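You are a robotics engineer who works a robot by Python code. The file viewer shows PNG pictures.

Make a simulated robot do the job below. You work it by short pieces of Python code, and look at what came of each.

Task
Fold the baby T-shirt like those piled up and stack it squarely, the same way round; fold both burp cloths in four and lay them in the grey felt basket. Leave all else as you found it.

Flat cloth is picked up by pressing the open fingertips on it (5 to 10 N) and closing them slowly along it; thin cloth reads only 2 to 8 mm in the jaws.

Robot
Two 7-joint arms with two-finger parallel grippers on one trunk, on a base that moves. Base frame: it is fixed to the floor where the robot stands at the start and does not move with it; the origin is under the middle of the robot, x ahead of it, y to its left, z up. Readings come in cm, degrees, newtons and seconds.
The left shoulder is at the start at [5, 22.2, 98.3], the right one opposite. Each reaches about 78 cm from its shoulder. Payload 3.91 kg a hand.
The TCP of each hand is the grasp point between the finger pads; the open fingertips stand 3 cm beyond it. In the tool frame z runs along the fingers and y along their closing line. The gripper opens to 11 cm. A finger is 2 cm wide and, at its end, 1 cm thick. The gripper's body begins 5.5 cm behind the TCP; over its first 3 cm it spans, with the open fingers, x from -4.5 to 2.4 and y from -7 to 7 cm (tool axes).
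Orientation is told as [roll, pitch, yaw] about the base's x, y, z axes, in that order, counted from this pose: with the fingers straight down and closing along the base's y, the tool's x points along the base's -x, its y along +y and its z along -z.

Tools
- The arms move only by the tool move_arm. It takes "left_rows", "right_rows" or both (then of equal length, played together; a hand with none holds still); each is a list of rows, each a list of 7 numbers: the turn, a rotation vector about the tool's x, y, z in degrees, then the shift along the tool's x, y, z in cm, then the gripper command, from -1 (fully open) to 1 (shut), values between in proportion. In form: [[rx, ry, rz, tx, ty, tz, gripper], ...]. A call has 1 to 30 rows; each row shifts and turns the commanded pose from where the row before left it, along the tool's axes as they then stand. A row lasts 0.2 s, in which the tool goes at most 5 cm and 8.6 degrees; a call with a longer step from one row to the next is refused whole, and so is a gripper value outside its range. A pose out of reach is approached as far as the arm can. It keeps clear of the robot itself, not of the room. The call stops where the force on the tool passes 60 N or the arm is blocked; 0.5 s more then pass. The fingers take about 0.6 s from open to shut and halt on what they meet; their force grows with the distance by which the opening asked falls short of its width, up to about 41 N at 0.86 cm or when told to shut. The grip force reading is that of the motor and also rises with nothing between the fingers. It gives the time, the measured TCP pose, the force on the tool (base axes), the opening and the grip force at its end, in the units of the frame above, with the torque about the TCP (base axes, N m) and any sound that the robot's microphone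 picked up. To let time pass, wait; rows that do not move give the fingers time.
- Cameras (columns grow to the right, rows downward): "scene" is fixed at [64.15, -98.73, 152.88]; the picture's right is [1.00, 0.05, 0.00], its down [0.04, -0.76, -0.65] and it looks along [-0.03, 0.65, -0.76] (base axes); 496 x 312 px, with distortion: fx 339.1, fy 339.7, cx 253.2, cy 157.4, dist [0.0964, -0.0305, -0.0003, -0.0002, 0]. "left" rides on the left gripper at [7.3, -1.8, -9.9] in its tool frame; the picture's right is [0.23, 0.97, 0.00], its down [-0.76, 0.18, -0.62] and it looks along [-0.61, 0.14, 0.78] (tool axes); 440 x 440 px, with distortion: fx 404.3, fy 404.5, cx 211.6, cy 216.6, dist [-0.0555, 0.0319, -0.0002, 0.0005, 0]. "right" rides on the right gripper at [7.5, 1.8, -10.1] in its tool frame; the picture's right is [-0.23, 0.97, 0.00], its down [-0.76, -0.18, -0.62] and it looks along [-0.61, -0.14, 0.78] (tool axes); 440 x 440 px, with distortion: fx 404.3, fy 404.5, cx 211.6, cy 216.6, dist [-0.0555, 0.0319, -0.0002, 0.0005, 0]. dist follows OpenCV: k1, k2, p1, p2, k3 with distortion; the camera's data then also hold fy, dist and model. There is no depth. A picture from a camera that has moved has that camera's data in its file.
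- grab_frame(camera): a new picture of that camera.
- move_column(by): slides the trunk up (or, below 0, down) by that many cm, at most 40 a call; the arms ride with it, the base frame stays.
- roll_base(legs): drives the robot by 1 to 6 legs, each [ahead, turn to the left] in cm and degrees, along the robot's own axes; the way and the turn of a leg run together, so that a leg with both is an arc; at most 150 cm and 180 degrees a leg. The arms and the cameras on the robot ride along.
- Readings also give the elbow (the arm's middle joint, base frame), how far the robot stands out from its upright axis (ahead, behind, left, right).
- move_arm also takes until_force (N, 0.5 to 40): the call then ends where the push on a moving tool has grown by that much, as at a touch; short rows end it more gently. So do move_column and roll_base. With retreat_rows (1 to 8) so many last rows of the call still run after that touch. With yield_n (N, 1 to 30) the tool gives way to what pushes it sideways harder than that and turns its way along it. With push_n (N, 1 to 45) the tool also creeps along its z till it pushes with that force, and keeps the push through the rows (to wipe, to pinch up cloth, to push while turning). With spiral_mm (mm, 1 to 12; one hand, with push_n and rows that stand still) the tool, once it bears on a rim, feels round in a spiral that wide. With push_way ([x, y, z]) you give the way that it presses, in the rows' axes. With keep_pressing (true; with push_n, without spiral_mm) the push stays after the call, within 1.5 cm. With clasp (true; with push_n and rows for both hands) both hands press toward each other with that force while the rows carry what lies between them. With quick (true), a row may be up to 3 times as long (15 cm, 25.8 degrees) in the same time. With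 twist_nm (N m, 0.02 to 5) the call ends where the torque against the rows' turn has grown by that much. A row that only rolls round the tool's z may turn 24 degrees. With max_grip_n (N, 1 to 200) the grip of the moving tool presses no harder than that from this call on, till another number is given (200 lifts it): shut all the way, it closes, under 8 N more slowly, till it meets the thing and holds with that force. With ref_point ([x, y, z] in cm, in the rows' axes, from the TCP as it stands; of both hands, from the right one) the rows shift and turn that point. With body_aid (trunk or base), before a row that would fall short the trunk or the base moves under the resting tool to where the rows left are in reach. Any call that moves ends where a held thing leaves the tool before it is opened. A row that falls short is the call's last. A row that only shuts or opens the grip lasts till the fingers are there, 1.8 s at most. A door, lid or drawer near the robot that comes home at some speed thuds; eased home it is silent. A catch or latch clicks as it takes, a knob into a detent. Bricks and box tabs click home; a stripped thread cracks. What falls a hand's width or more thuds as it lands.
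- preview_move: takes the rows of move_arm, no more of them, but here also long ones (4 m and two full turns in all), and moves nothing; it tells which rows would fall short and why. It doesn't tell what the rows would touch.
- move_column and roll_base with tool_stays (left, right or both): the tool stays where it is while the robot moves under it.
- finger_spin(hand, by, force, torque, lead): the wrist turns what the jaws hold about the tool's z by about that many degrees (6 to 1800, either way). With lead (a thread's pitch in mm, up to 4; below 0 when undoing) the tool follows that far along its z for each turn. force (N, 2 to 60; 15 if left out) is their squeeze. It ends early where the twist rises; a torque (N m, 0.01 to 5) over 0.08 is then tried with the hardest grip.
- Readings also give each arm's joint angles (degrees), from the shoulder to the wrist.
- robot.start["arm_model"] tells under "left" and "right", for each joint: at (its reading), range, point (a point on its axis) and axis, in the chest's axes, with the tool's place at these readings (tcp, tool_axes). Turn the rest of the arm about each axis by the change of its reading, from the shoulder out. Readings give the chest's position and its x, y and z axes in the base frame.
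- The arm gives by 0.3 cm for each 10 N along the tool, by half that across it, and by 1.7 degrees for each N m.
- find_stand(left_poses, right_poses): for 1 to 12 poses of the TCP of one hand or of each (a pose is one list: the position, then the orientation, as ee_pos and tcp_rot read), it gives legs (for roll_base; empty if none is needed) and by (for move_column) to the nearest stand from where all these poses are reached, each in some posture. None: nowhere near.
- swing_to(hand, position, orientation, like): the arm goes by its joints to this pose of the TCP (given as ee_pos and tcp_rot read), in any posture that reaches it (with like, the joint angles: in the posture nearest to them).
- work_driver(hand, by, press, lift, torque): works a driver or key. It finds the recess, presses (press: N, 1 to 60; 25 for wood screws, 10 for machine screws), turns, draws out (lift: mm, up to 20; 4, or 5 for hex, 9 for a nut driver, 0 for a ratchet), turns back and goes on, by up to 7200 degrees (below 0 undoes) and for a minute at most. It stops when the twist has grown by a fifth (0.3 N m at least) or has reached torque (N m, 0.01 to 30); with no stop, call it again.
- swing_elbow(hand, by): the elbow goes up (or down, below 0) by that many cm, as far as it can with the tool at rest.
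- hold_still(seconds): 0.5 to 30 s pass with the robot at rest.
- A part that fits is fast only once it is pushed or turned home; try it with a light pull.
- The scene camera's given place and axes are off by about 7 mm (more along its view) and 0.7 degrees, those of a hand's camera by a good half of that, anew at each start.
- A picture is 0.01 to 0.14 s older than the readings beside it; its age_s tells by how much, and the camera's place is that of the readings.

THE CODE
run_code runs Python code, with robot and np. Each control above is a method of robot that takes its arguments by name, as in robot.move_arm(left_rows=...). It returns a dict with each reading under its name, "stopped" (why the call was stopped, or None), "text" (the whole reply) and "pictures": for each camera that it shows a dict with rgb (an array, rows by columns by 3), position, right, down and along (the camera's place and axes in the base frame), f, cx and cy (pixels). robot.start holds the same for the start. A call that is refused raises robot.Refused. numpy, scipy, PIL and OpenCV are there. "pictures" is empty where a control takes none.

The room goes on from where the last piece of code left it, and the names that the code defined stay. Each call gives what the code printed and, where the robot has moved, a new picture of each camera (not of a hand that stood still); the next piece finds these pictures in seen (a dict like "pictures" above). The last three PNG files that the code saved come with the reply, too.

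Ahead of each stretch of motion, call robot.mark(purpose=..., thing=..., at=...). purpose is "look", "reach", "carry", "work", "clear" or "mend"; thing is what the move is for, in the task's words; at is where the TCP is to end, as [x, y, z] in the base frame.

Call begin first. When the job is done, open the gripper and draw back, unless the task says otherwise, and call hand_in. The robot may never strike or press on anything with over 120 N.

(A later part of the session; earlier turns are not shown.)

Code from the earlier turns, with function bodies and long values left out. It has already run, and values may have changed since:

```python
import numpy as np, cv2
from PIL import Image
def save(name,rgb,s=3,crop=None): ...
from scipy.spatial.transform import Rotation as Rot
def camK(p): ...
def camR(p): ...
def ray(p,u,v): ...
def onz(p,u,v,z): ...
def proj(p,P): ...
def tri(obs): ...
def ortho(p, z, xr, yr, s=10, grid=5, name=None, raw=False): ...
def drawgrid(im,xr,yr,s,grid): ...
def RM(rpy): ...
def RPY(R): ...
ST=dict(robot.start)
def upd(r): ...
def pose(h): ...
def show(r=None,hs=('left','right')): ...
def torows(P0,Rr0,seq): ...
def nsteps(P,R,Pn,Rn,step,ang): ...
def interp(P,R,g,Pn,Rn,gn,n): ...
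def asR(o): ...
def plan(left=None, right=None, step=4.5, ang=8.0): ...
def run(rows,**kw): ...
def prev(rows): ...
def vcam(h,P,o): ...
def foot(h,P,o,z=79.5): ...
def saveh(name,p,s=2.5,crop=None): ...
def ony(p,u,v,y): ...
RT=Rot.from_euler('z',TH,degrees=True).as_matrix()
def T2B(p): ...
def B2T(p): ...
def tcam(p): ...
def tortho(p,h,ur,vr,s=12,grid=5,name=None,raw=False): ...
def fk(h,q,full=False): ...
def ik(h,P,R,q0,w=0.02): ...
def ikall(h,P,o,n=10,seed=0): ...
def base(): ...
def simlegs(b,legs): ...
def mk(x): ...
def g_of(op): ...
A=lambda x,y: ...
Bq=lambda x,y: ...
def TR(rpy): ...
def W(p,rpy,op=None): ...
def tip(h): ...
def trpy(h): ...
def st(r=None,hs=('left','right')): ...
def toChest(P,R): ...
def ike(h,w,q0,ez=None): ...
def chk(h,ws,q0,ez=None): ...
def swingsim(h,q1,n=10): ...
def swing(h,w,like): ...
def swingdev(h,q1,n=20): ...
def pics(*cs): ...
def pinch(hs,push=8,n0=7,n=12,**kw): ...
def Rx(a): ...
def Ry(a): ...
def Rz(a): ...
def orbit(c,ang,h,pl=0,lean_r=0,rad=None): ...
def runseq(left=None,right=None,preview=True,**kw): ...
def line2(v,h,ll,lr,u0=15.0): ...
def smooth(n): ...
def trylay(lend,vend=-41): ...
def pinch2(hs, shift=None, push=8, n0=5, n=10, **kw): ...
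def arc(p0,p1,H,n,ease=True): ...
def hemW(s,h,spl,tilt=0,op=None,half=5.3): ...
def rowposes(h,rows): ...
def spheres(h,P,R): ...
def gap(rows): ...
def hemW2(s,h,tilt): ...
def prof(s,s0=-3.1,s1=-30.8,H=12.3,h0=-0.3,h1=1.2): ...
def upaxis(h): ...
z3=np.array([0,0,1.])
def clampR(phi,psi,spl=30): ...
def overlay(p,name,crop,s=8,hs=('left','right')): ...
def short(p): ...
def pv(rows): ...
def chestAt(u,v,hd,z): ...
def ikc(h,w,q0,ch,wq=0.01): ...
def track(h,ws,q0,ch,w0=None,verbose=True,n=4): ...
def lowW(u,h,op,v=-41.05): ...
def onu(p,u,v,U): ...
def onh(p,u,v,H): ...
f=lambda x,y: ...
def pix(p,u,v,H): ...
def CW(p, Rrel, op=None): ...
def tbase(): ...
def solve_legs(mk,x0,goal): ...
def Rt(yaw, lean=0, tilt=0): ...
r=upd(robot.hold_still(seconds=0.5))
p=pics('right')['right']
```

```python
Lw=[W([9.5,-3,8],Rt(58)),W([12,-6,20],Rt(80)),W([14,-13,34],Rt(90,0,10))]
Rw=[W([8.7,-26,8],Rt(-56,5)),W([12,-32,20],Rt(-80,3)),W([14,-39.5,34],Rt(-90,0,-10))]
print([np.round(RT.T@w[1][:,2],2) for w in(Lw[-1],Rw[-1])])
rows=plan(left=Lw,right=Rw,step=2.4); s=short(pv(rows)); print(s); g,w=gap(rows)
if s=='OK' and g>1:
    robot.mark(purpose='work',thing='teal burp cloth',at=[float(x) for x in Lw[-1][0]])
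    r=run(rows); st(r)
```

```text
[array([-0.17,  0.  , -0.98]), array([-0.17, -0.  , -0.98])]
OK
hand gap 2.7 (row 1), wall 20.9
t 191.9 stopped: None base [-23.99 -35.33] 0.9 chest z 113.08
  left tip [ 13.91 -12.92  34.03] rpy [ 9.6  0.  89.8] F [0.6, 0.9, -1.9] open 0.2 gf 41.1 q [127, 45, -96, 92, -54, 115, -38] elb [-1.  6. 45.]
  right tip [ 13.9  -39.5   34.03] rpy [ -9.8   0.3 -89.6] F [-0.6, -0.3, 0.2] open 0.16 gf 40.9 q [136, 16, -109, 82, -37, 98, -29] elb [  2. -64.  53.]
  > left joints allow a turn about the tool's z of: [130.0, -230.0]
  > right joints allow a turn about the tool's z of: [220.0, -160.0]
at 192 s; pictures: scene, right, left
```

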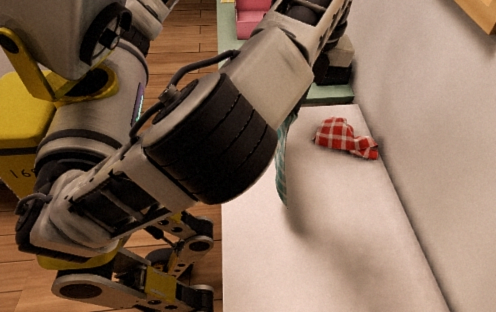

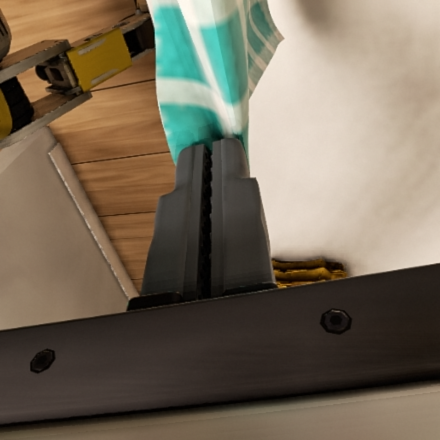

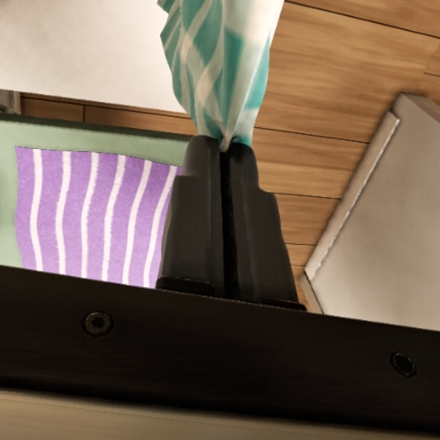

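```python
def pair(c,ang,h,half,ll=0,lr=0,tl=0,tr=0):
    # ang: direction from right hand to left hand (90 = side by side, 0 = left far); cameras inside
    d=np.array([np.cos(np.radians(ang)),np.sin(np.radians(ang))])*half
    return W([c[0]+d[0],c[1]+d[1],h],Rt(ang,ll,tl)),W([c[0]-d[0],c[1]-d[1],h],Rt(ang-180,lr,tr))
HALF=13.35
ws=[]
for s in smooth(16):
    ws.append(pair((14+4*s,-26.2-3.3*min(1,2*s)),90*(1-s),34-2*s,HALF,-12*s,0,10*(1-s),-10*(1-s)))
robot.mark(purpose='work',thing='teal burp cloth',at=[float(x) for x in ws[-1][0][0]])
try:
    r=runseq([w[0] for w in ws],[w[1] for w in ws])
except robot.Refused as e: 
    print(e); r=None
    ws=[pair((14+4*s,-26.2-3.3*min(1,2*s)),90*(1-s),34-2*s,HALF,-12*s,0,10*(1-s),-10*(1-s)) for s in smooth(21)]
    r=runseq([w[0] for w in ws],[w[1] for w in ws])
if r: st(r); L27=pics(); save('a.png',L27['scene']['rgb'],4,(200,40,440,260))
```

```text
16 rows: every row is in reach
row 8 steps farther than a row can; nothing moved
21 rows: every row is in reach
t 196.7 stopped: None base [-23.99 -35.33] 0.9 chest z 113.11
  left tip [ 31.46 -29.47  31.92] rpy [ -0.1 -11.7   0.5] F [-0.3, 1.3, -2.2] open 0.2 gf 40.3 q [121, 9, -103, 58, -68, 92, -134] elb [  7. -10.  47.]
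  right tip [  4.74 -29.47  31.88] rpy [  0.1  -0.1 179.6] F [0.7, -1.4, -0.8] open 0.16 gf 41.5 q [155, 1, -113, 95, -24, 77, 72] elb [ -5. -56.  59.]
  > left joints allow a turn about the tool's z of: [40.0, -320.0]
  > right joints allow a turn about the tool's z of: [20.0, -270.0]
at 197 s; pictures: scene, right, left, a.png
```

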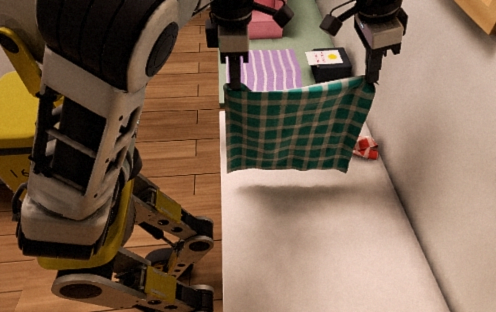

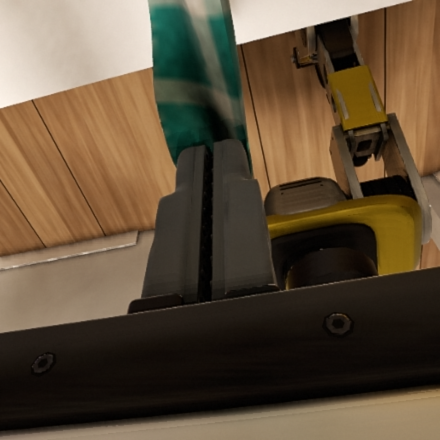

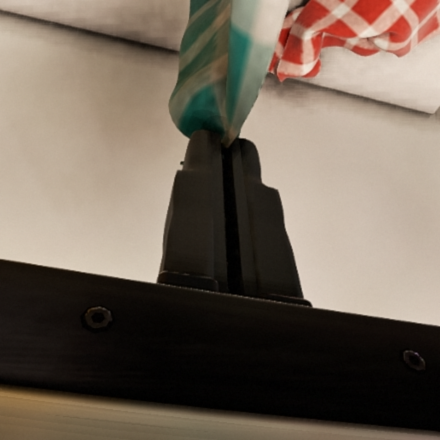

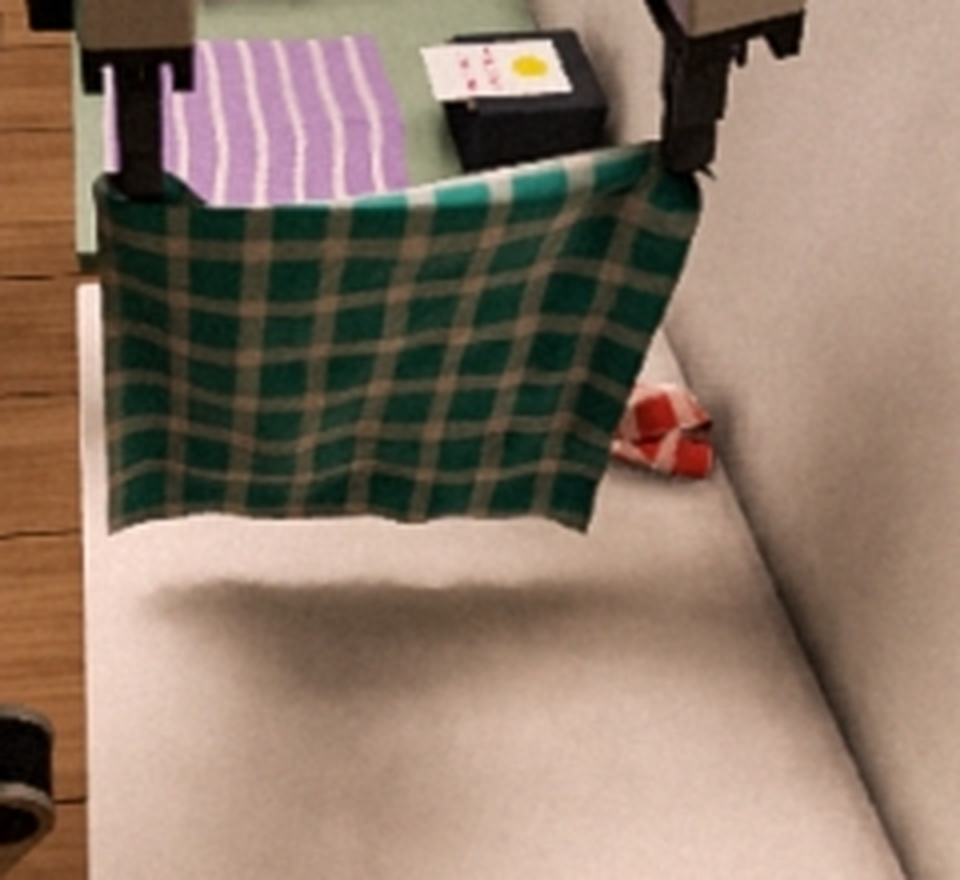

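```python
def onv(p,u,v,V):
    q=tcam(p); d=ray(q,u,v); o=q['position']; return o+d*(V-o[1])/d[1]
for V in(-29.5,-31): print([onv(L27['scene'],x,y,V) for x,y in((227.3,172.8),(346.2,172.8),(285,169.5))])
HALF=13.75
path=[(-29.2,31),(-28.8,29.8),(-29.2,28.6),(-30.3,27.5),(-31.8,26.3),(-33.6,24.8),(-35.4,23.2),(-37.2,21.6),(-39,20),(-40.8,18.4),(-42.6,16.8),(-44.2,15.4),(-45.6,14.2),(-46.6,13.3),(-47,12.9)]
ws=[pair((18.3,v),0,h,np.interp(i,[0,2],[13.45,HALF]),np.interp(i,[0,14],[-12,-6]),0,np.interp(i,[3,14],[0,-14]),0) for i,(v,h) in enumerate(path)]
robot.mark(purpose='work',thing='teal burp cloth',at=[float(x) for x in ws[-1][0][0]])
r=runseq([w[0] for w in ws],[w[1] for w in ws])
if r: st(r); L28=pics(); tortho(L28['scene'],-0.8,(-2,42),(-56,-22),20,2,'a.png')
```

```text
[array([  2.05, -29.5 ,   5.03]), array([ 32.9 , -29.5 ,   1.91]), array([ 16.64, -29.5 ,   4.88])]
[array([  2.11, -31.  ,   6.92]), array([ 32.09, -31.  ,   3.89]), array([ 16.29, -31.  ,   6.78])]
15 rows: every row is in reach
t 200.2 stopped: None base [-23.99 -35.33] 0.9 chest z 113.12
  left tip [ 31.92 -47.05  12.8 ] rpy [-13.9  -6.1  -0.4] F [-1.3, 2.7, -2.1] open 0.2 gf 40.9 q [97, -12, -102, 40, -71, 72, -132] elb [ 10. -21.  35.]
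  right tip [  4.59 -47.13  13.  ] rpy [   0.1   -0.1 -179.7] F [0.8, -0.6, 1.8] open 0.16 gf 40.4 q [138, 29, -131, 136, -66, 54, 84] elb [  1. -71.  51.]
  > left joints allow a turn about the tool's z of: [40.0, -310.0]
  > right joints allow a turn about the tool's z of: [100.0, -260.0]
at 200 s; pictures: scene, right, left, a.png
```

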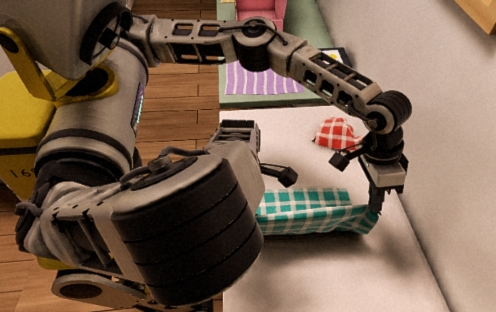

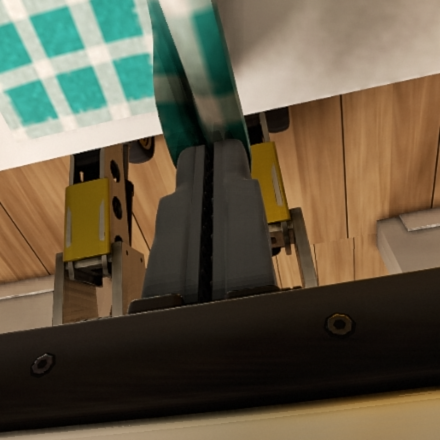

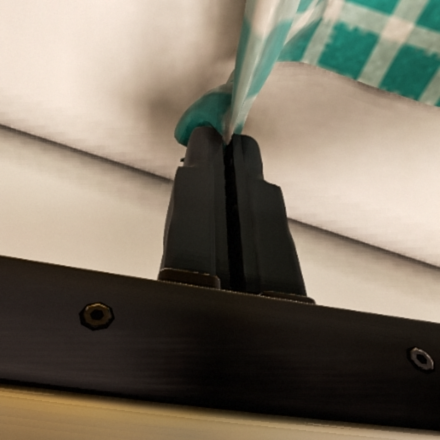

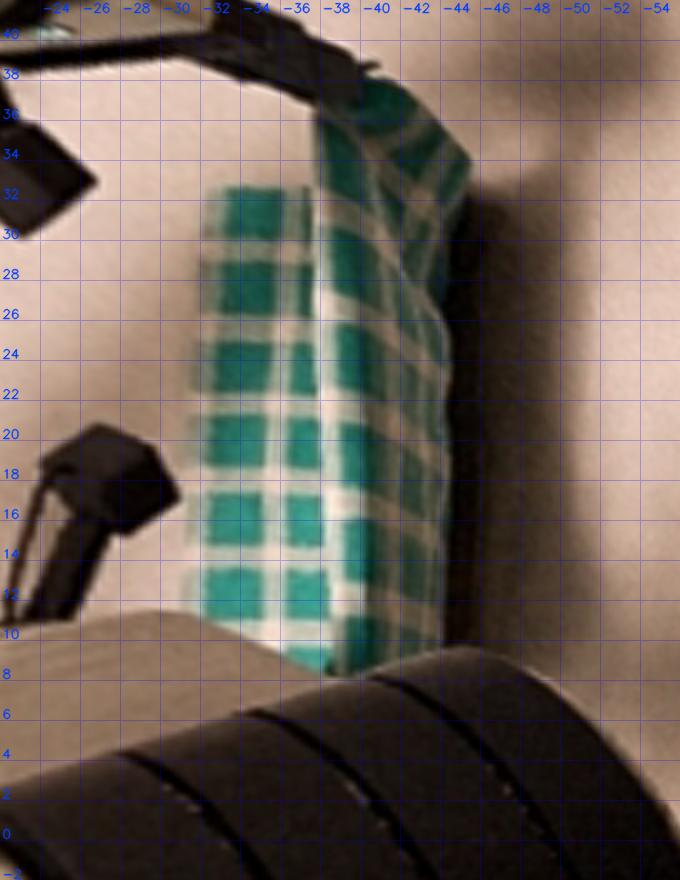

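```python
a=tortho(L28['right'],-0.8,(-2,38),(-52,-26),20,2); b=tortho(L28['left'],-0.8,(-2,38),(-52,-26),20,2)
Image.fromarray(np.hstack([a,b])).save('a.png')
```

```text
at 200 s; pictures: a.png
```

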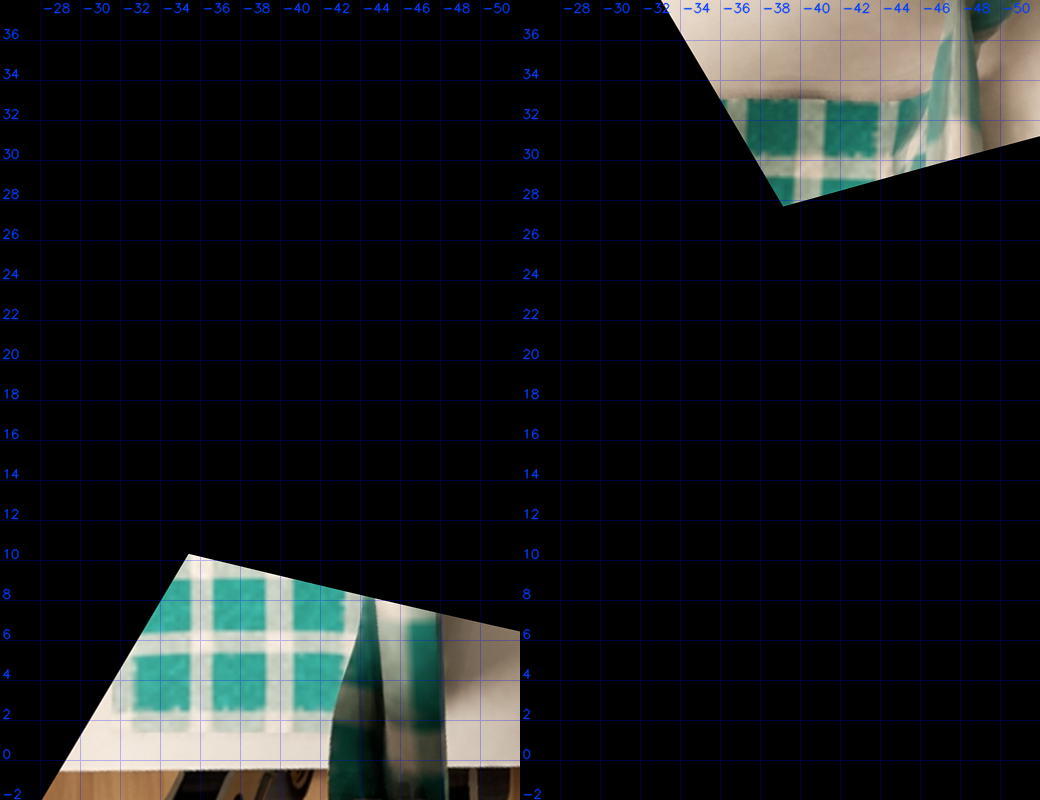

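```python
def fold_return(pl,pr_,tl=-38,trs=(22,14,6),n=12):
    l0,r0=tip('left'),tip('right'); el,er=RPY(RT.T@pose('left')[1]),None
    for tr_ in trs:
        Lw=[];Rw=[]
        RL0,RR0=pose('left')[1],pose('right')[1]; RL1,RR1=Rt(0,0,tl),Rt(-180,0,tr_)
        for s in (0.5*smooth(n)+0.5*np.arange(1,n+1)/n):
            bump=np.array([0,0,0.9*np.sin(np.pi*s)])
            Lw.append(W(l0+(np.array(pl)-l0)*s+bump,RL0@Rot.from_rotvec(Rot.from_matrix(RL0.T@RL1).as_rotvec()*s).as_matrix()))
            Rw.append(W(r0+(np.array(pr_)-r0)*s+bump,RR0@Rot.from_rotvec(Rot.from_matrix(RR0.T@RR1).as_rotvec()*s).as_matrix()))
        r=runseq(Lw,Rw)
        if r: return r
robot.mark(purpose='work',thing='teal burp cloth',at=[float(x) for x in T2B([31,-33.7,2.7])])
r=fold_return([31.1,-35.5,0.4],[3.7,-34.3,0.2]); st(r); L29=pics()
a=tortho(L29['right'],-0.6,(-2,38),(-52,-26),20,2); b=tortho(L29['left'],-0.6,(-2,38),(-52,-26),20,2); c=tortho(L29['scene'],-0.6,(-2,38),(-52,-26),20,2)
Image.fromarray(np.hstack([a,b,c])).save('a.png')
```

```text
12 rows: every row is in reach
t 203.3 stopped: None base [-23.99 -35.33] 0.9 chest z 113.11
  left tip [ 31.1  -35.5    0.43] rpy [-37.9   0.    0.1] F [-1.2, -0.1, -1.9] open 0.2 gf 41.0 q [77, 19, -95, 59, -61, 54, -154] elb [ 9. -5. 25.]
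  right tip [  3.72 -34.24   0.13] rpy [ 22.3   0.1 180. ] F [0.6, -1.0, -0.8] open 0.16 gf 40.6 q [105, -16, -124, 100, -72, 72, 105] elb [  9. -48.  38.]
  > left joints allow a turn about the tool's z of: [20.0, -350.0]
  > right joints allow a turn about the tool's z of: [70.0, -280.0]
at 203 s; pictures: scene, right, left, a.png
```

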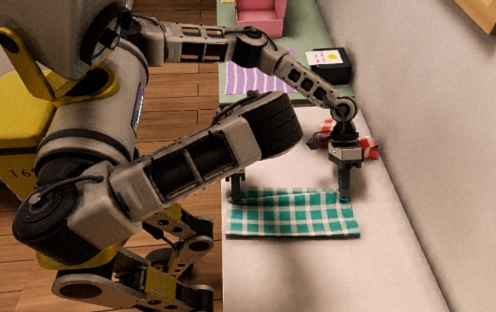

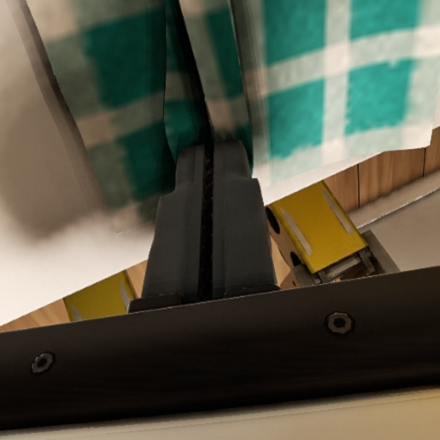

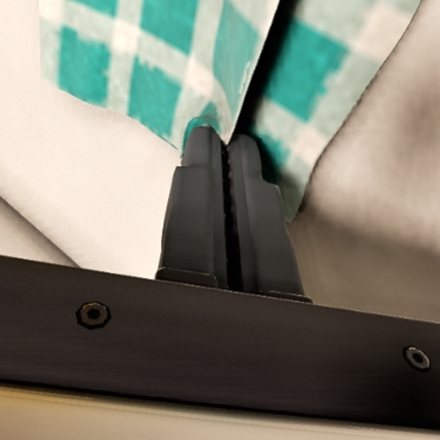

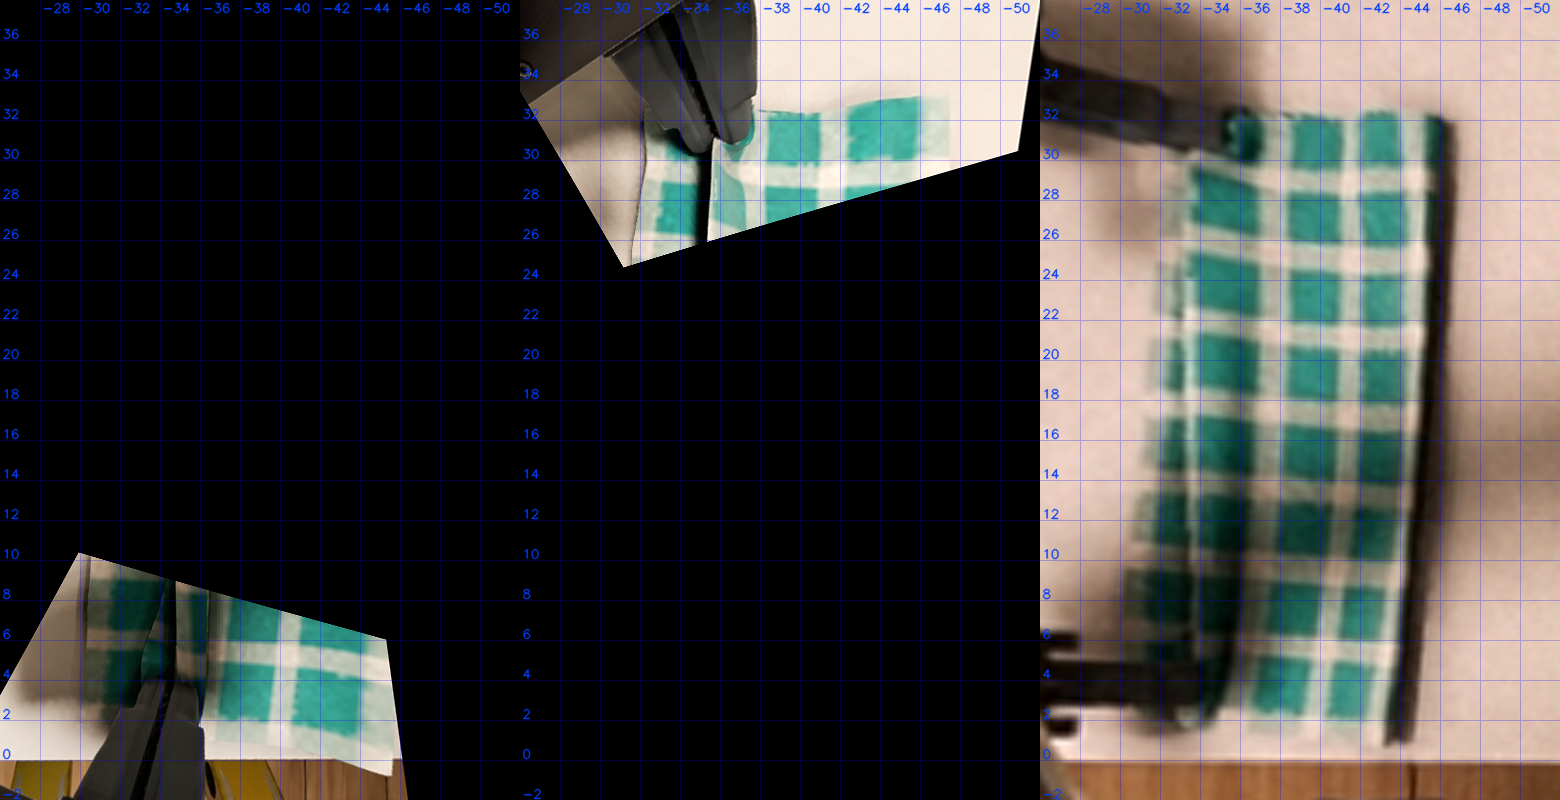

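```python
def release(hs,op=3.0,out=5.0,side=None,step=(0.35,1.6)):
    d={}
    for h in hs:
        t=tip(h); R=pose(h)[1]; u=upaxis(h); z=RT.T@R[:,2]
        t1=t+z3*(op/2*abs(u[2])+0.1); sd=np.zeros(3) if side is None else np.array(side,float)
        d[h]=[W(t1+sd*0.4,R,op),W(t1-z*out+sd,R,op)]
    rows=plan(**d,step=list(step)); s=short(pv(rows)); print(s)
    return run(rows) if s=='OK' else None
robot.mark(purpose='clear',thing='teal burp cloth',at=[float(x) for x in T2B([31,-30,8])])
r=release(['left','right'],3.2,4.5,[0,1.5,0])
if r: st(r); L30=pics(); tortho(L30['scene'],-0.6,(-2,38),(-52,-24),22,2,'a.png')
```

```text
OK
t 205.4 stopped: None base [-23.99 -35.33] 0.9 chest z 113.09
  left tip [ 31.08 -31.18   5.08] rpy [-37.9   0.    0.2] F [0.7, 2.6, -1.1] open 3.2 gf 0.1 q [81, 27, -94, 66, -60, 58, -153] elb [ 8. -1. 28.]
  right tip [  3.74 -31.09   5.05] rpy [  22.1    0.1 -179.9] F [-0.5, -0.1, -2.1] open 3.16 gf 0.0 q [105, -15, -114, 97, -71, 83, 104] elb [  9. -48.  39.]
  > left joints allow a turn about the tool's z of: [20.0, -350.0]
  > right joints allow a turn about the tool's z of: [70.0, -280.0]
at 205 s; pictures: scene, right, left, a.png
```

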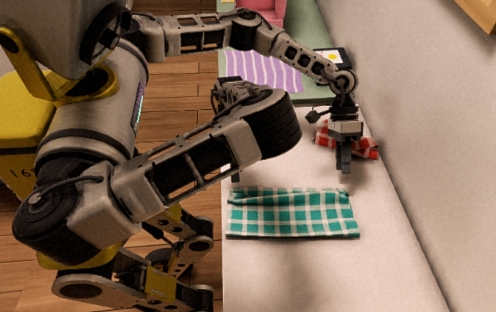

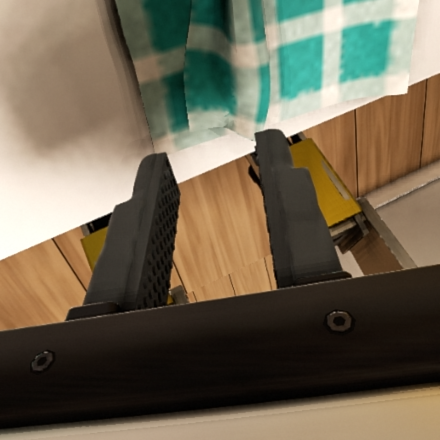

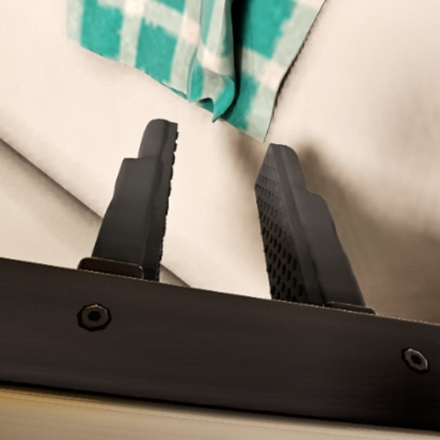

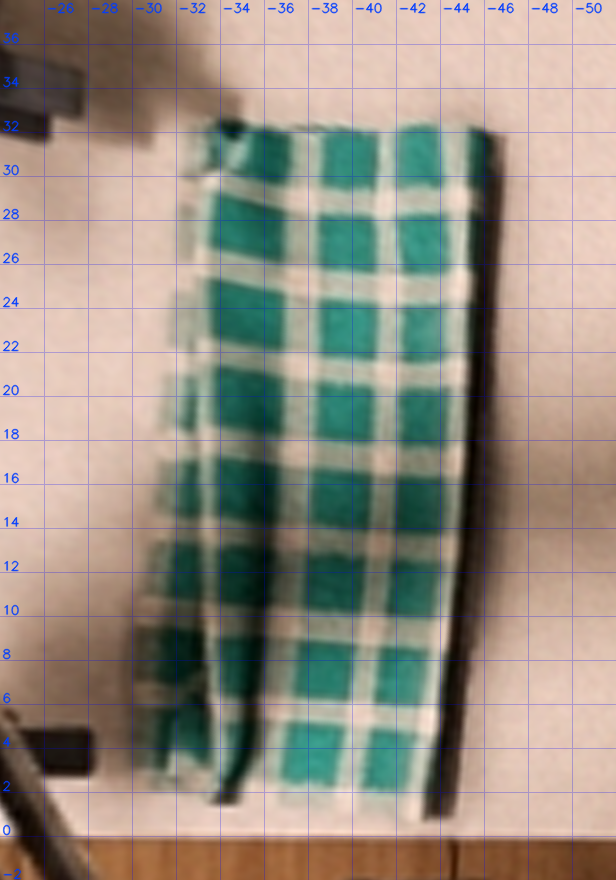

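```python
a=np.array(Image.fromarray(L30['right']['rgb'].astype(np.uint8)).crop((100,0,340,170)).resize((720,510),Image.LANCZOS))
b=np.array(Image.fromarray(L30['left']['rgb'].astype(np.uint8)).crop((110,0,350,170)).resize((720,510),Image.LANCZOS))
Image.fromarray(np.hstack([a,b])).save('a.png')
```

```text
at 205 s; pictures: a.png
```

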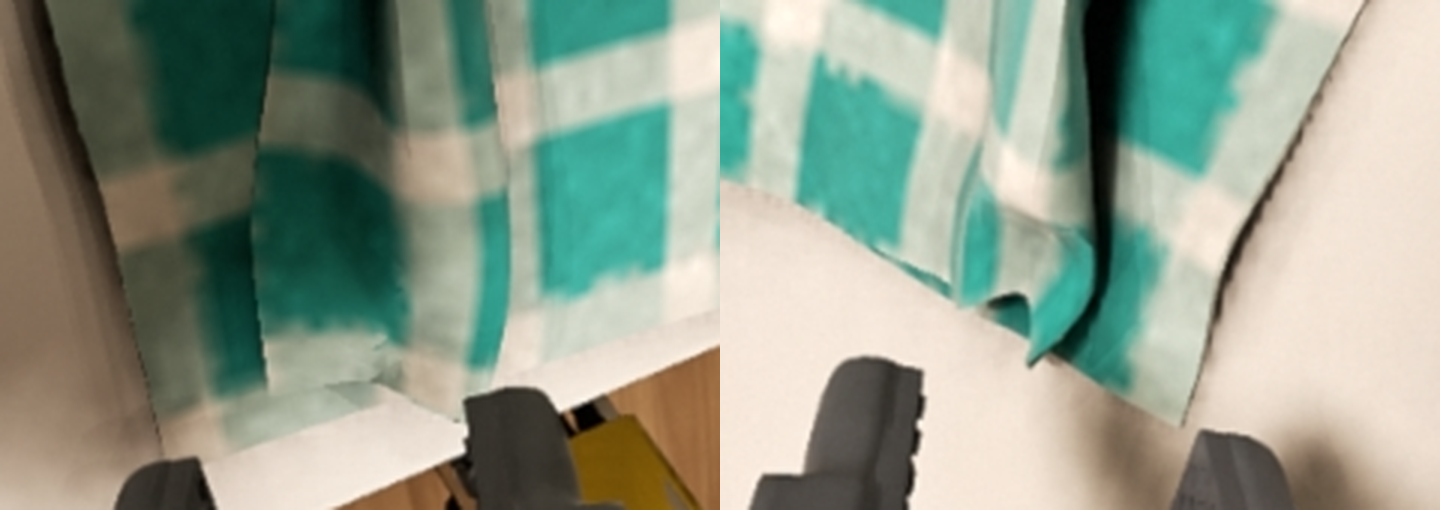

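```python
def midpair(c,h,half,ang=0,spl=11,op=None,tilt=0):
    b=np.array([-np.sin(np.radians(ang)),np.cos(np.radians(ang))])*half
    return W([c[0]+b[0],c[1]+b[1],h],RT@Rz(ang)@Ry(tilt)@Rx(-spl)@RM([0,0,-90]),op),W([c[0]-b[0],c[1]-b[1],h],RT@Rz(ang)@Ry(tilt)@Rx(spl)@RM([0,0,90]),op)
MC=(17.0,-40.6); l,r_=midpair(MC,3.5,4.0,-3.4,11,4.4)
Lw=[W([27,-24,10],Rt(75,8),4.4),W([22,-24,11],Rt(165,0)),W([19,-29,8],Rt(235,-8)),l]
Rw=[W([4,-43,9],Rt(-195,0,8),4.4),W([7,-49,10],Rt(-220,-4)),W([13,-49,8],Rt(-255,-9)),r_]
rows=plan(left=Lw,right=Rw,step=3.5,ang=8.4); n=len(rows['left_rows']); print(n); g,w=gap(rows)
# preview with doubled steps so that the whole path fits
rows2=plan(left=Lw,right=Rw,step=7,ang=17); print(short(pv(rows2)))
```

```text
34
hand gap 2.4 (row 34), wall 9.1
OK
at 205 s; pictures: scene
```

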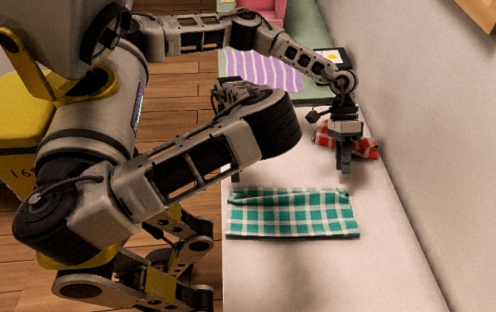

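```python
robot.mark(purpose='reach',thing='teal burp cloth',at=[float(x) for x in l[0]])
r=run(rows); st(r); L31=pics()
a=tortho(L31['left'],-0.6,(6,28),(-50,-28),26,2); b=tortho(L31['right'],-0.6,(6,28),(-50,-28),26,2)
Image.fromarray(np.hstack([a,b])).save('a.png')
```

```text
t 213.1 stopped: None base [-23.99 -35.33] 0.9 chest z 113.07
  left tip [ 17.25 -36.61   3.53] rpy [  0.1 -11.1 -93.6] F [-1.0, 0.9, 0.9] open 4.37 gf 0.2 q [114, 6, -134, 97, -58, 40, 153] elb [  9. -12.  43.]
  right tip [ 16.73 -44.64   3.49] rpy [  0.2 -10.8  86.1] F [-0.5, -0.2, -0.4] open 4.37 gf 0.0 q [107, 33, -124, 110, -81, 52, 164] elb [  7. -72.  38.]
  > left joints allow a turn about the tool's z of: [330.0, -30.0]
  > right joints allow a turn about the tool's z of: [20.0, -330.0]
at 213 s; pictures: scene, right, left, a.png
```

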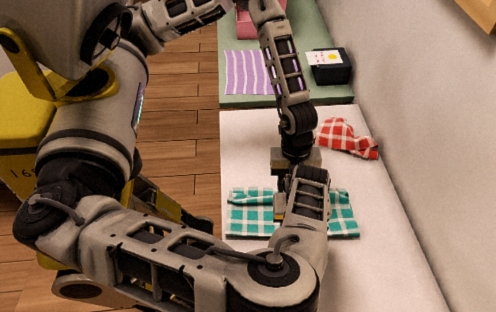

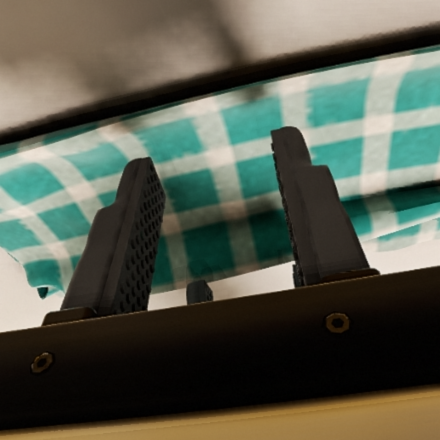

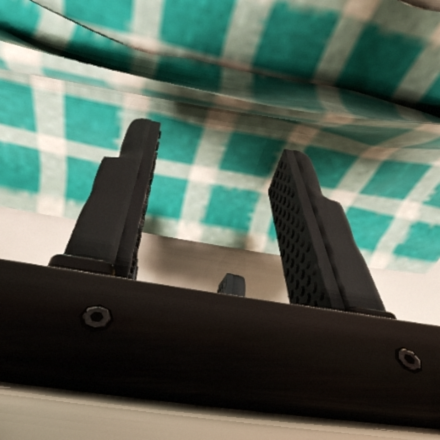

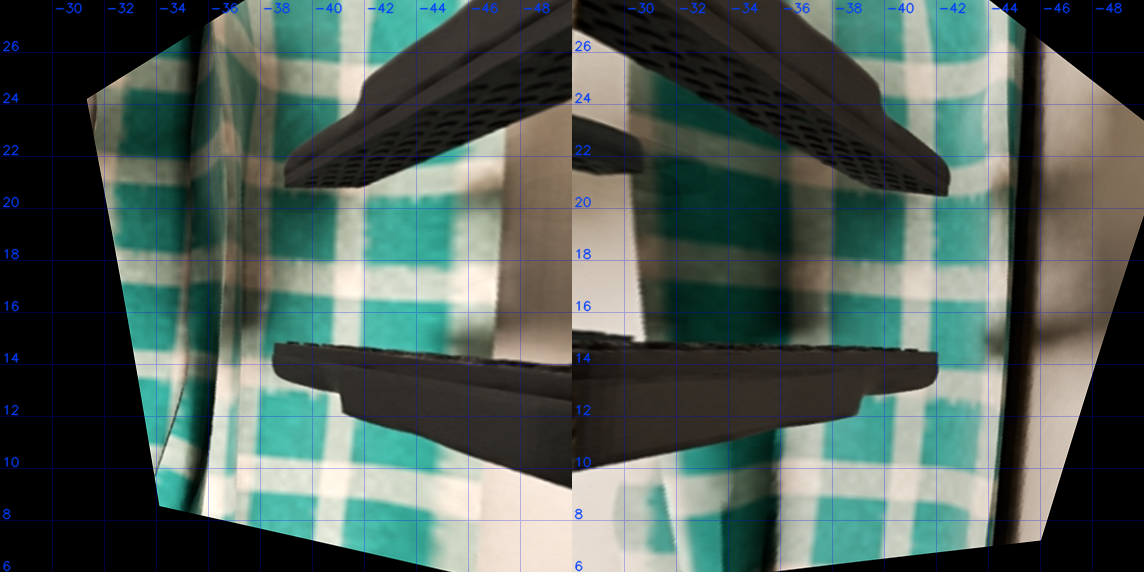

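```python
def mp(cl,cr,h,ang,sl,sr,op=None,tilt=0):
    return W([*cl,h+np.sin(np.radians(sl))],RT@Rz(ang)@Ry(tilt)@Rx(-sl)@RM([0,0,-90]),op),W([*cr,h+np.sin(np.radians(sr))],RT@Rz(ang)@Ry(tilt)@Rx(sr)@RM([0,0,90]),op)
a1,b1=mp((17.3,-36.3),(16.85,-43.9),1.0,-3.4,16,5); a2,b2=mp((17.3,-36.3),(16.85,-43.9),-0.55,-3.4,16,5)
rows=plan(left=[a1,a2],right=[b1,b2],step=[1.3,0.55]); s=short(pv(rows)); print(s); g,w=gap(rows)
if s=='OK' and g>1:
    r=run(rows); robot.mark(purpose='work',thing='teal burp cloth',at=[float(x) for x in a2[0]])
    r=pinch2(['left','right'],None,push=7,n=12); st(r)
```

```text
OK
hand gap 1.9 (row 2), wall 19.3
t 229.1 stopped: None base [-23.99 -35.33] 0.9 chest z 113.07
  left tip [ 17.38 -36.58  -0.41] rpy [  0.2 -16.5 -93.2] F [-0.8, -1.8, 7.5] open 0.27 gf 7.7 q [108, 8, -136, 96, -61, 32, 151] elb [ 10. -10.  40.]
  right tip [ 16.85 -43.81  -0.72] rpy [-0.2 -5.4 86.8] F [0.5, 0.5, 6.9] open 0.35 gf 41.5 q [102, 26, -126, 105, -86, 52, 168] elb [  9. -69.  37.]
  > left joints allow a turn about the tool's z of: [330.0, -30.0]
  > right joints allow a turn about the tool's z of: [10.0, -340.0]
at 229 s; pictures: scene, right, left
```

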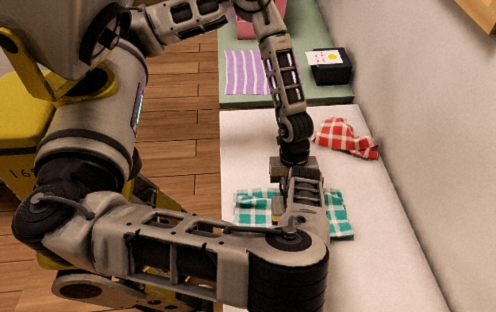

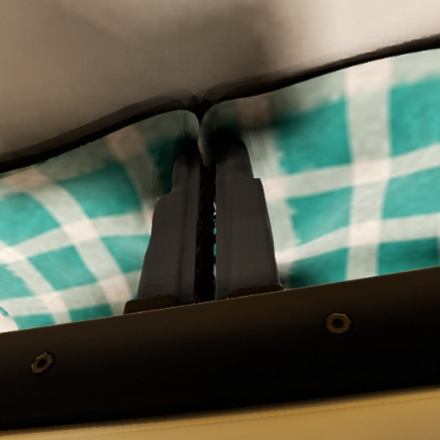

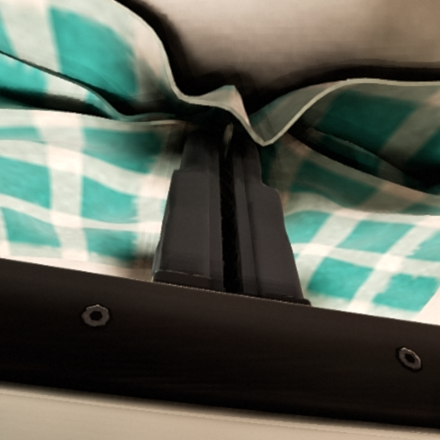

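```python
RL,RR=pose('left')[1],pose('right')[1]; tl_,tr_=tip('left'),tip('right')
Lw=[W(tl_+[0,0,3],RL),W(tl_+[5,-0.3,20.4],RL)]; Rw=[W(tr_+[0,0,3],RR),W(tr_+[5,-0.3,20.4],RR)]
rows=plan(left=Lw,right=Rw,step=[1,2]); s=short(pv(rows)); print(s)
if s=='OK':
    robot.mark(purpose='work',thing='teal burp cloth',at=[float(x) for x in Lw[-1][0]])
    r=run(rows); st(r); L32=pics(); save('a.png',L32['scene']['rgb'],5,(220,100,400,260))
```

```text
OK
t 232.2 stopped: None base [-23.99 -35.33] 0.9 chest z 113.0
  left tip [ 22.46 -36.98  19.64] rpy [ -0.2 -16.2 -93.2] F [0.5, -0.7, -0.8] open 0.27 gf 6.4 q [122, 13, -120, 84, -44, 62, 140] elb [ 6. -8. 47.]
  right tip [ 21.9  -44.13  19.42] rpy [-0.1 -5.2 86.8] F [1.1, 0.0, -1.4] open 0.35 gf 41.4 q [120, 28, -113, 94, -62, 77, 152] elb [  6. -70.  45.]
  > left joints allow a turn about the tool's z of: [180.0, -50.0]
  > right joints allow a turn about the tool's z of: [40.0, -330.0]
at 232 s; pictures: scene, right, left, a.png
```

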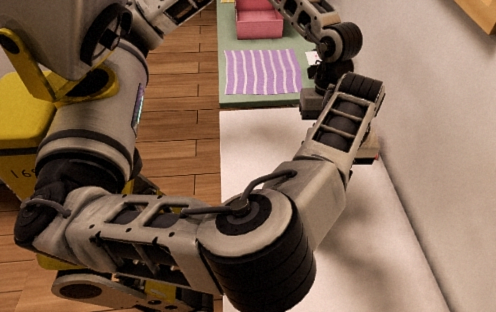

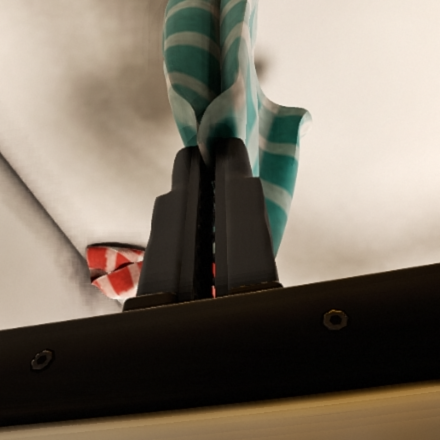

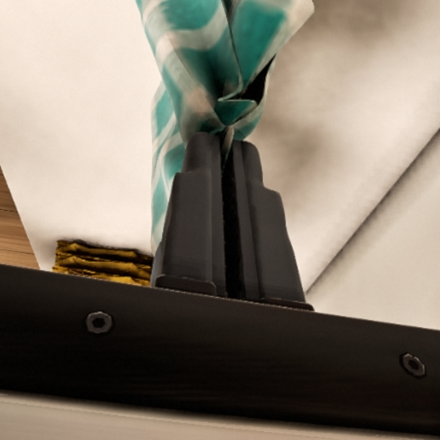

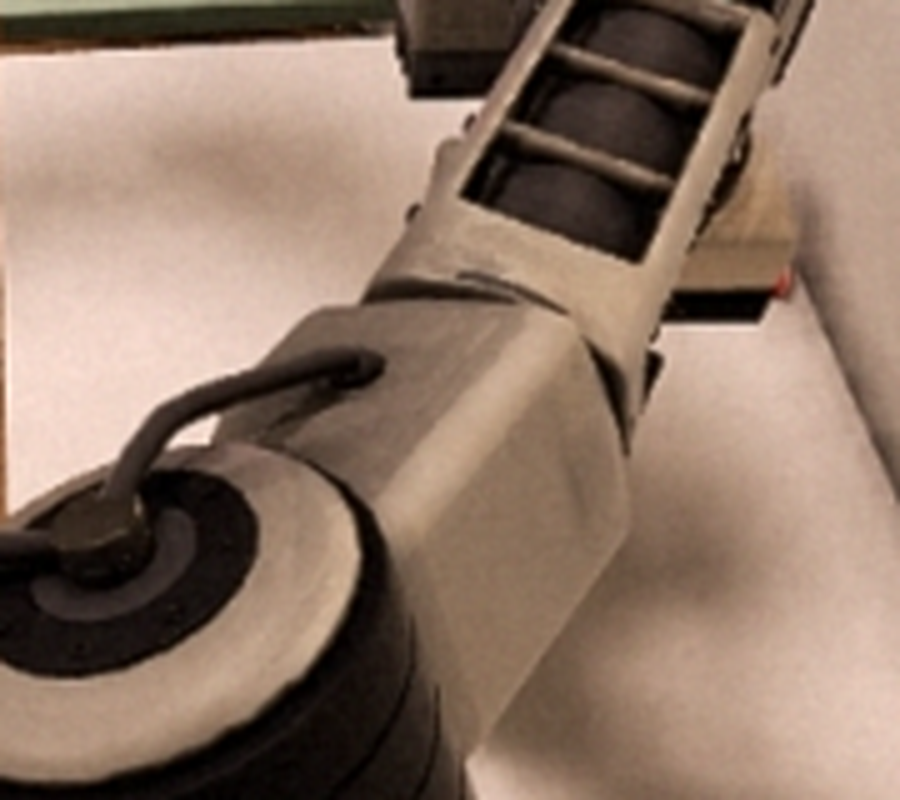

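```python
def hp(u,v,h,tilt=0,sl=16,sr=5,half=3.62,op=None,ang=0):
    b=np.array([-np.sin(np.radians(ang)),np.cos(np.radians(ang))])*half
    return W([u+b[0],v+b[1],h+0.22],RT@Rz(ang)@Ry(tilt)@Rx(-sl)@RM([0,0,-90]),op),W([u-b[0],v-b[1],h],RT@Rz(ang)@Ry(tilt)@Rx(sr)@RM([0,0,90]),op)
a,b=hp(26,-40.6,27,-8,ang=0.9)
rows=plan(left=[a],right=[b],step=2); s=short(pv(rows)); print(s); g,w=gap(rows)
legs=solve_legs(lambda x:[[0,x[0]],[x[1],0],[9,x[2]]],[-96,55,95],[-26.5,-98,0])
if s=='OK':
    robot.mark(purpose='carry',thing='teal burp cloth',at=[float(x) for x in T2B([28,-103.8,3])])
    r=run(rows); print(ST['stands out'])
    r=upd(robot.roll_base(legs=legs)); st(r); L33=pics()
```

```text
OK
hand gap 1.5 (row 3), wall 12.2
[[0.0, -98.7], [57.2, 0.0], [9.0, 97.8]] 
 [[-23.99 -35.33 -97.8 ]
 [-31.76 -92.   -97.8 ]
 [-26.53 -97.99   0.  ]]
[54.0, 29.0, 33.0, 40.0]
t 246.9 stopped: None base [-25.88 -98.21] 1.2 chest z 113.01
  left tip [ 23.68 -99.09  27.15] rpy [  8.  -15.5 -91.2] F [-1.0, 0.5, -1.8] open 0.27 gf 6.2 q [129, 11, -118, 77, -45, 67, 142] elb [  2. -71.  50.]
  right tip [  23.91 -106.32   26.97] rpy [-8.2 -5.  92.2] F [1.5, -0.4, 0.7] open 0.35 gf 40.8 q [124, 26, -109, 84, -63, 82, 143] elb [   3. -131.   47.]
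at 247 s; pictures: scene, right, left
```

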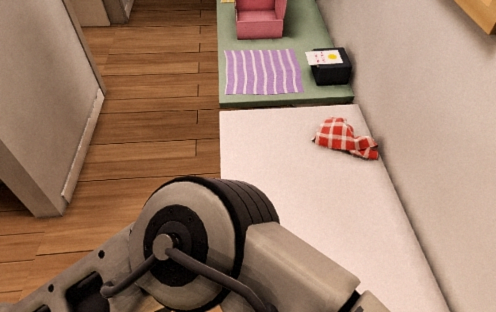

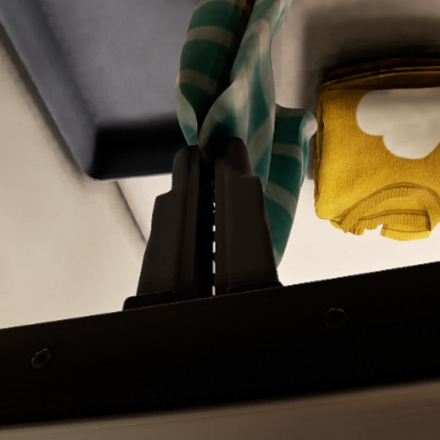

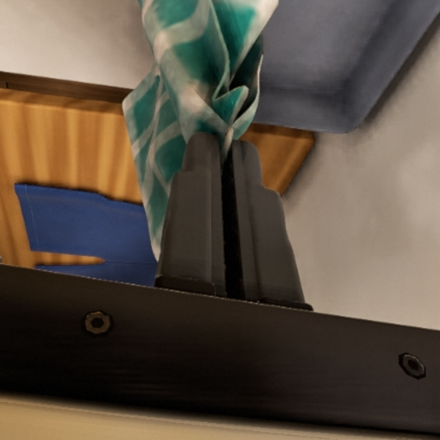

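```python
a=tortho(L33['left'],6.2,(15,50),(-120,-85),16,2); b=tortho(L33['right'],6.2,(15,50),(-120,-85),16,2)
Image.fromarray(np.hstack([a,b])).save('a.png')
print(onh(L33['right'],88,177,6.2),onh(L33['left'],350,132,6.2))
for U in(19,21): print(onu(L33['right'],310,112,U),onu(L33['left'],123,103,U))
```

```text
[ 43.89 -90.48   6.2 ] [  44.05 -114.36    6.2 ]
[ 19.   -82.9  -14.71] [  19.   -342.81 -264.44]
[  21.   -121.87   50.54] [ 21.    61.17 215.  ]
at 247 s; pictures: a.png
```

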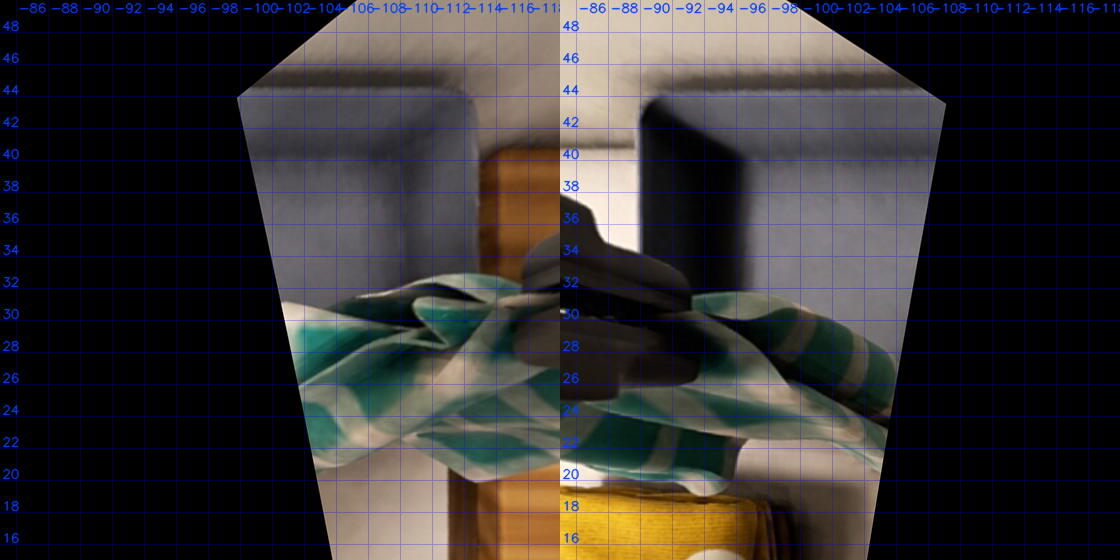

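```python
def lowpts(h,P,R):
    s=-1 if h=='left' else 1
    cam=[np.array([7.4,1.8*s,-10])+a*np.array([0.76,0.18*s,0.62])*1.6+b*np.array([-0.23*s,0.97,0])*1.6+c*np.array([0.61,0.14*s,-0.78])*3 for a in(-1,1) for b in(-1,1) for c in(0,1)]
    body=[[x,y,z] for x in(-4.5,2.4) for y in(-7,7) for z in(-5.5,-8.5)]
    return B2T(P+np.array(cam)@R.T),B2T(P+np.array(body,float)@R.T)
def lay_path(hend,vm=-104.0,uend=40.3):
    pts=[(24,23,-8),(24,18.8,-8),(26.5,16,-8),(30,12.3,-9),(33.5,8.7+hend*0.2,-12),(36.5,5.3+hend*0.5,-17),(38.8,2.0+hend*0.9,-23),(uend,hend,-27)]
    return [hp(u,vm-(0.8 if i<3 else 0),h,t,sl=np.interp(i,[0,5],[15,11]),sr=np.interp(i,[0,5],[6,10])) for i,(u,h,t) in enumerate(pts)]
ws=lay_path(1.2)
for h,k in(('left',0),('right',1)):
    c,b=lowpts(h,*ws[-1][k][:2]); print(h,'cam low',c[c[:,2].argmin()],'body low',b[b[:,2].argmin()],'umax',max(b[:,0].max(),c[:,0].max()))
rows=plan(left=[w[0] for w in ws],right=[w[1] for w in ws],step=[2.2,2.2,1.9,1.8,1.7,1.6,1.3,0.8]); s=short(pv(rows)); print(s,len(rows['left_rows'])); g,w=gap(rows)
```

```text
left cam low [ 32.42 -89.99   8.87] body low [ 30.48 -96.4    5.27] umax 42.95692676776018
right cam low [  32.34 -117.83    8.81] body low [  30.45 -111.46    5.11] umax 42.92595517094962
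OK 22
hand gap 1.4 (row 1), wall 1.7
at 248 s; pictures: scene
```

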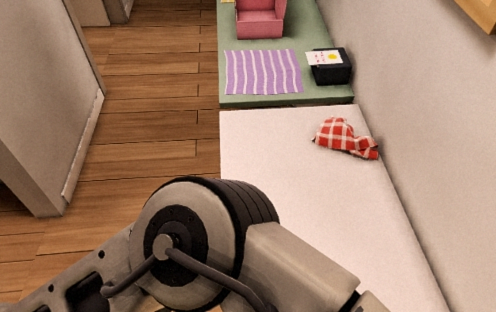

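```python
robot.mark(purpose='carry',thing='teal burp cloth',at=[float(x) for x in ws[-1][0][0]])
r=run(rows); st(r); L34=pics()
a=tortho(L34['left'],0,(22,48),(-118,-88),20,2); b=tortho(L34['right'],0,(22,48),(-118,-88),20,2)
Image.fromarray(np.hstack([a,b])).save('a.png')
```

```text
t 252.4 stopped: None base [-25.88 -98.21] 1.2 chest z 113.04
  left tip [  40.28 -100.42    1.48] rpy [ 27.2  -9.7 -95.2] F [-0.8, 0.4, -0.1] open 0.27 gf 6.9 q [89, -8, -126, 35, -70, 41, 130] elb [  8. -81.  30.]
  right tip [  40.31 -107.6     1.23] rpy [-27.2  -8.8  94.7] F [-0.3, -1.9, 0.9] open 0.35 gf 40.9 q [90, 17, -118, 58, -87, 40, 134] elb [   9. -127.   31.]
  > left joints allow a turn about the tool's z of: [300.0, -40.0]
  > right joints allow a turn about the tool's z of: [40.0, -300.0]
at 252 s; pictures: scene, right, left, a.png
```

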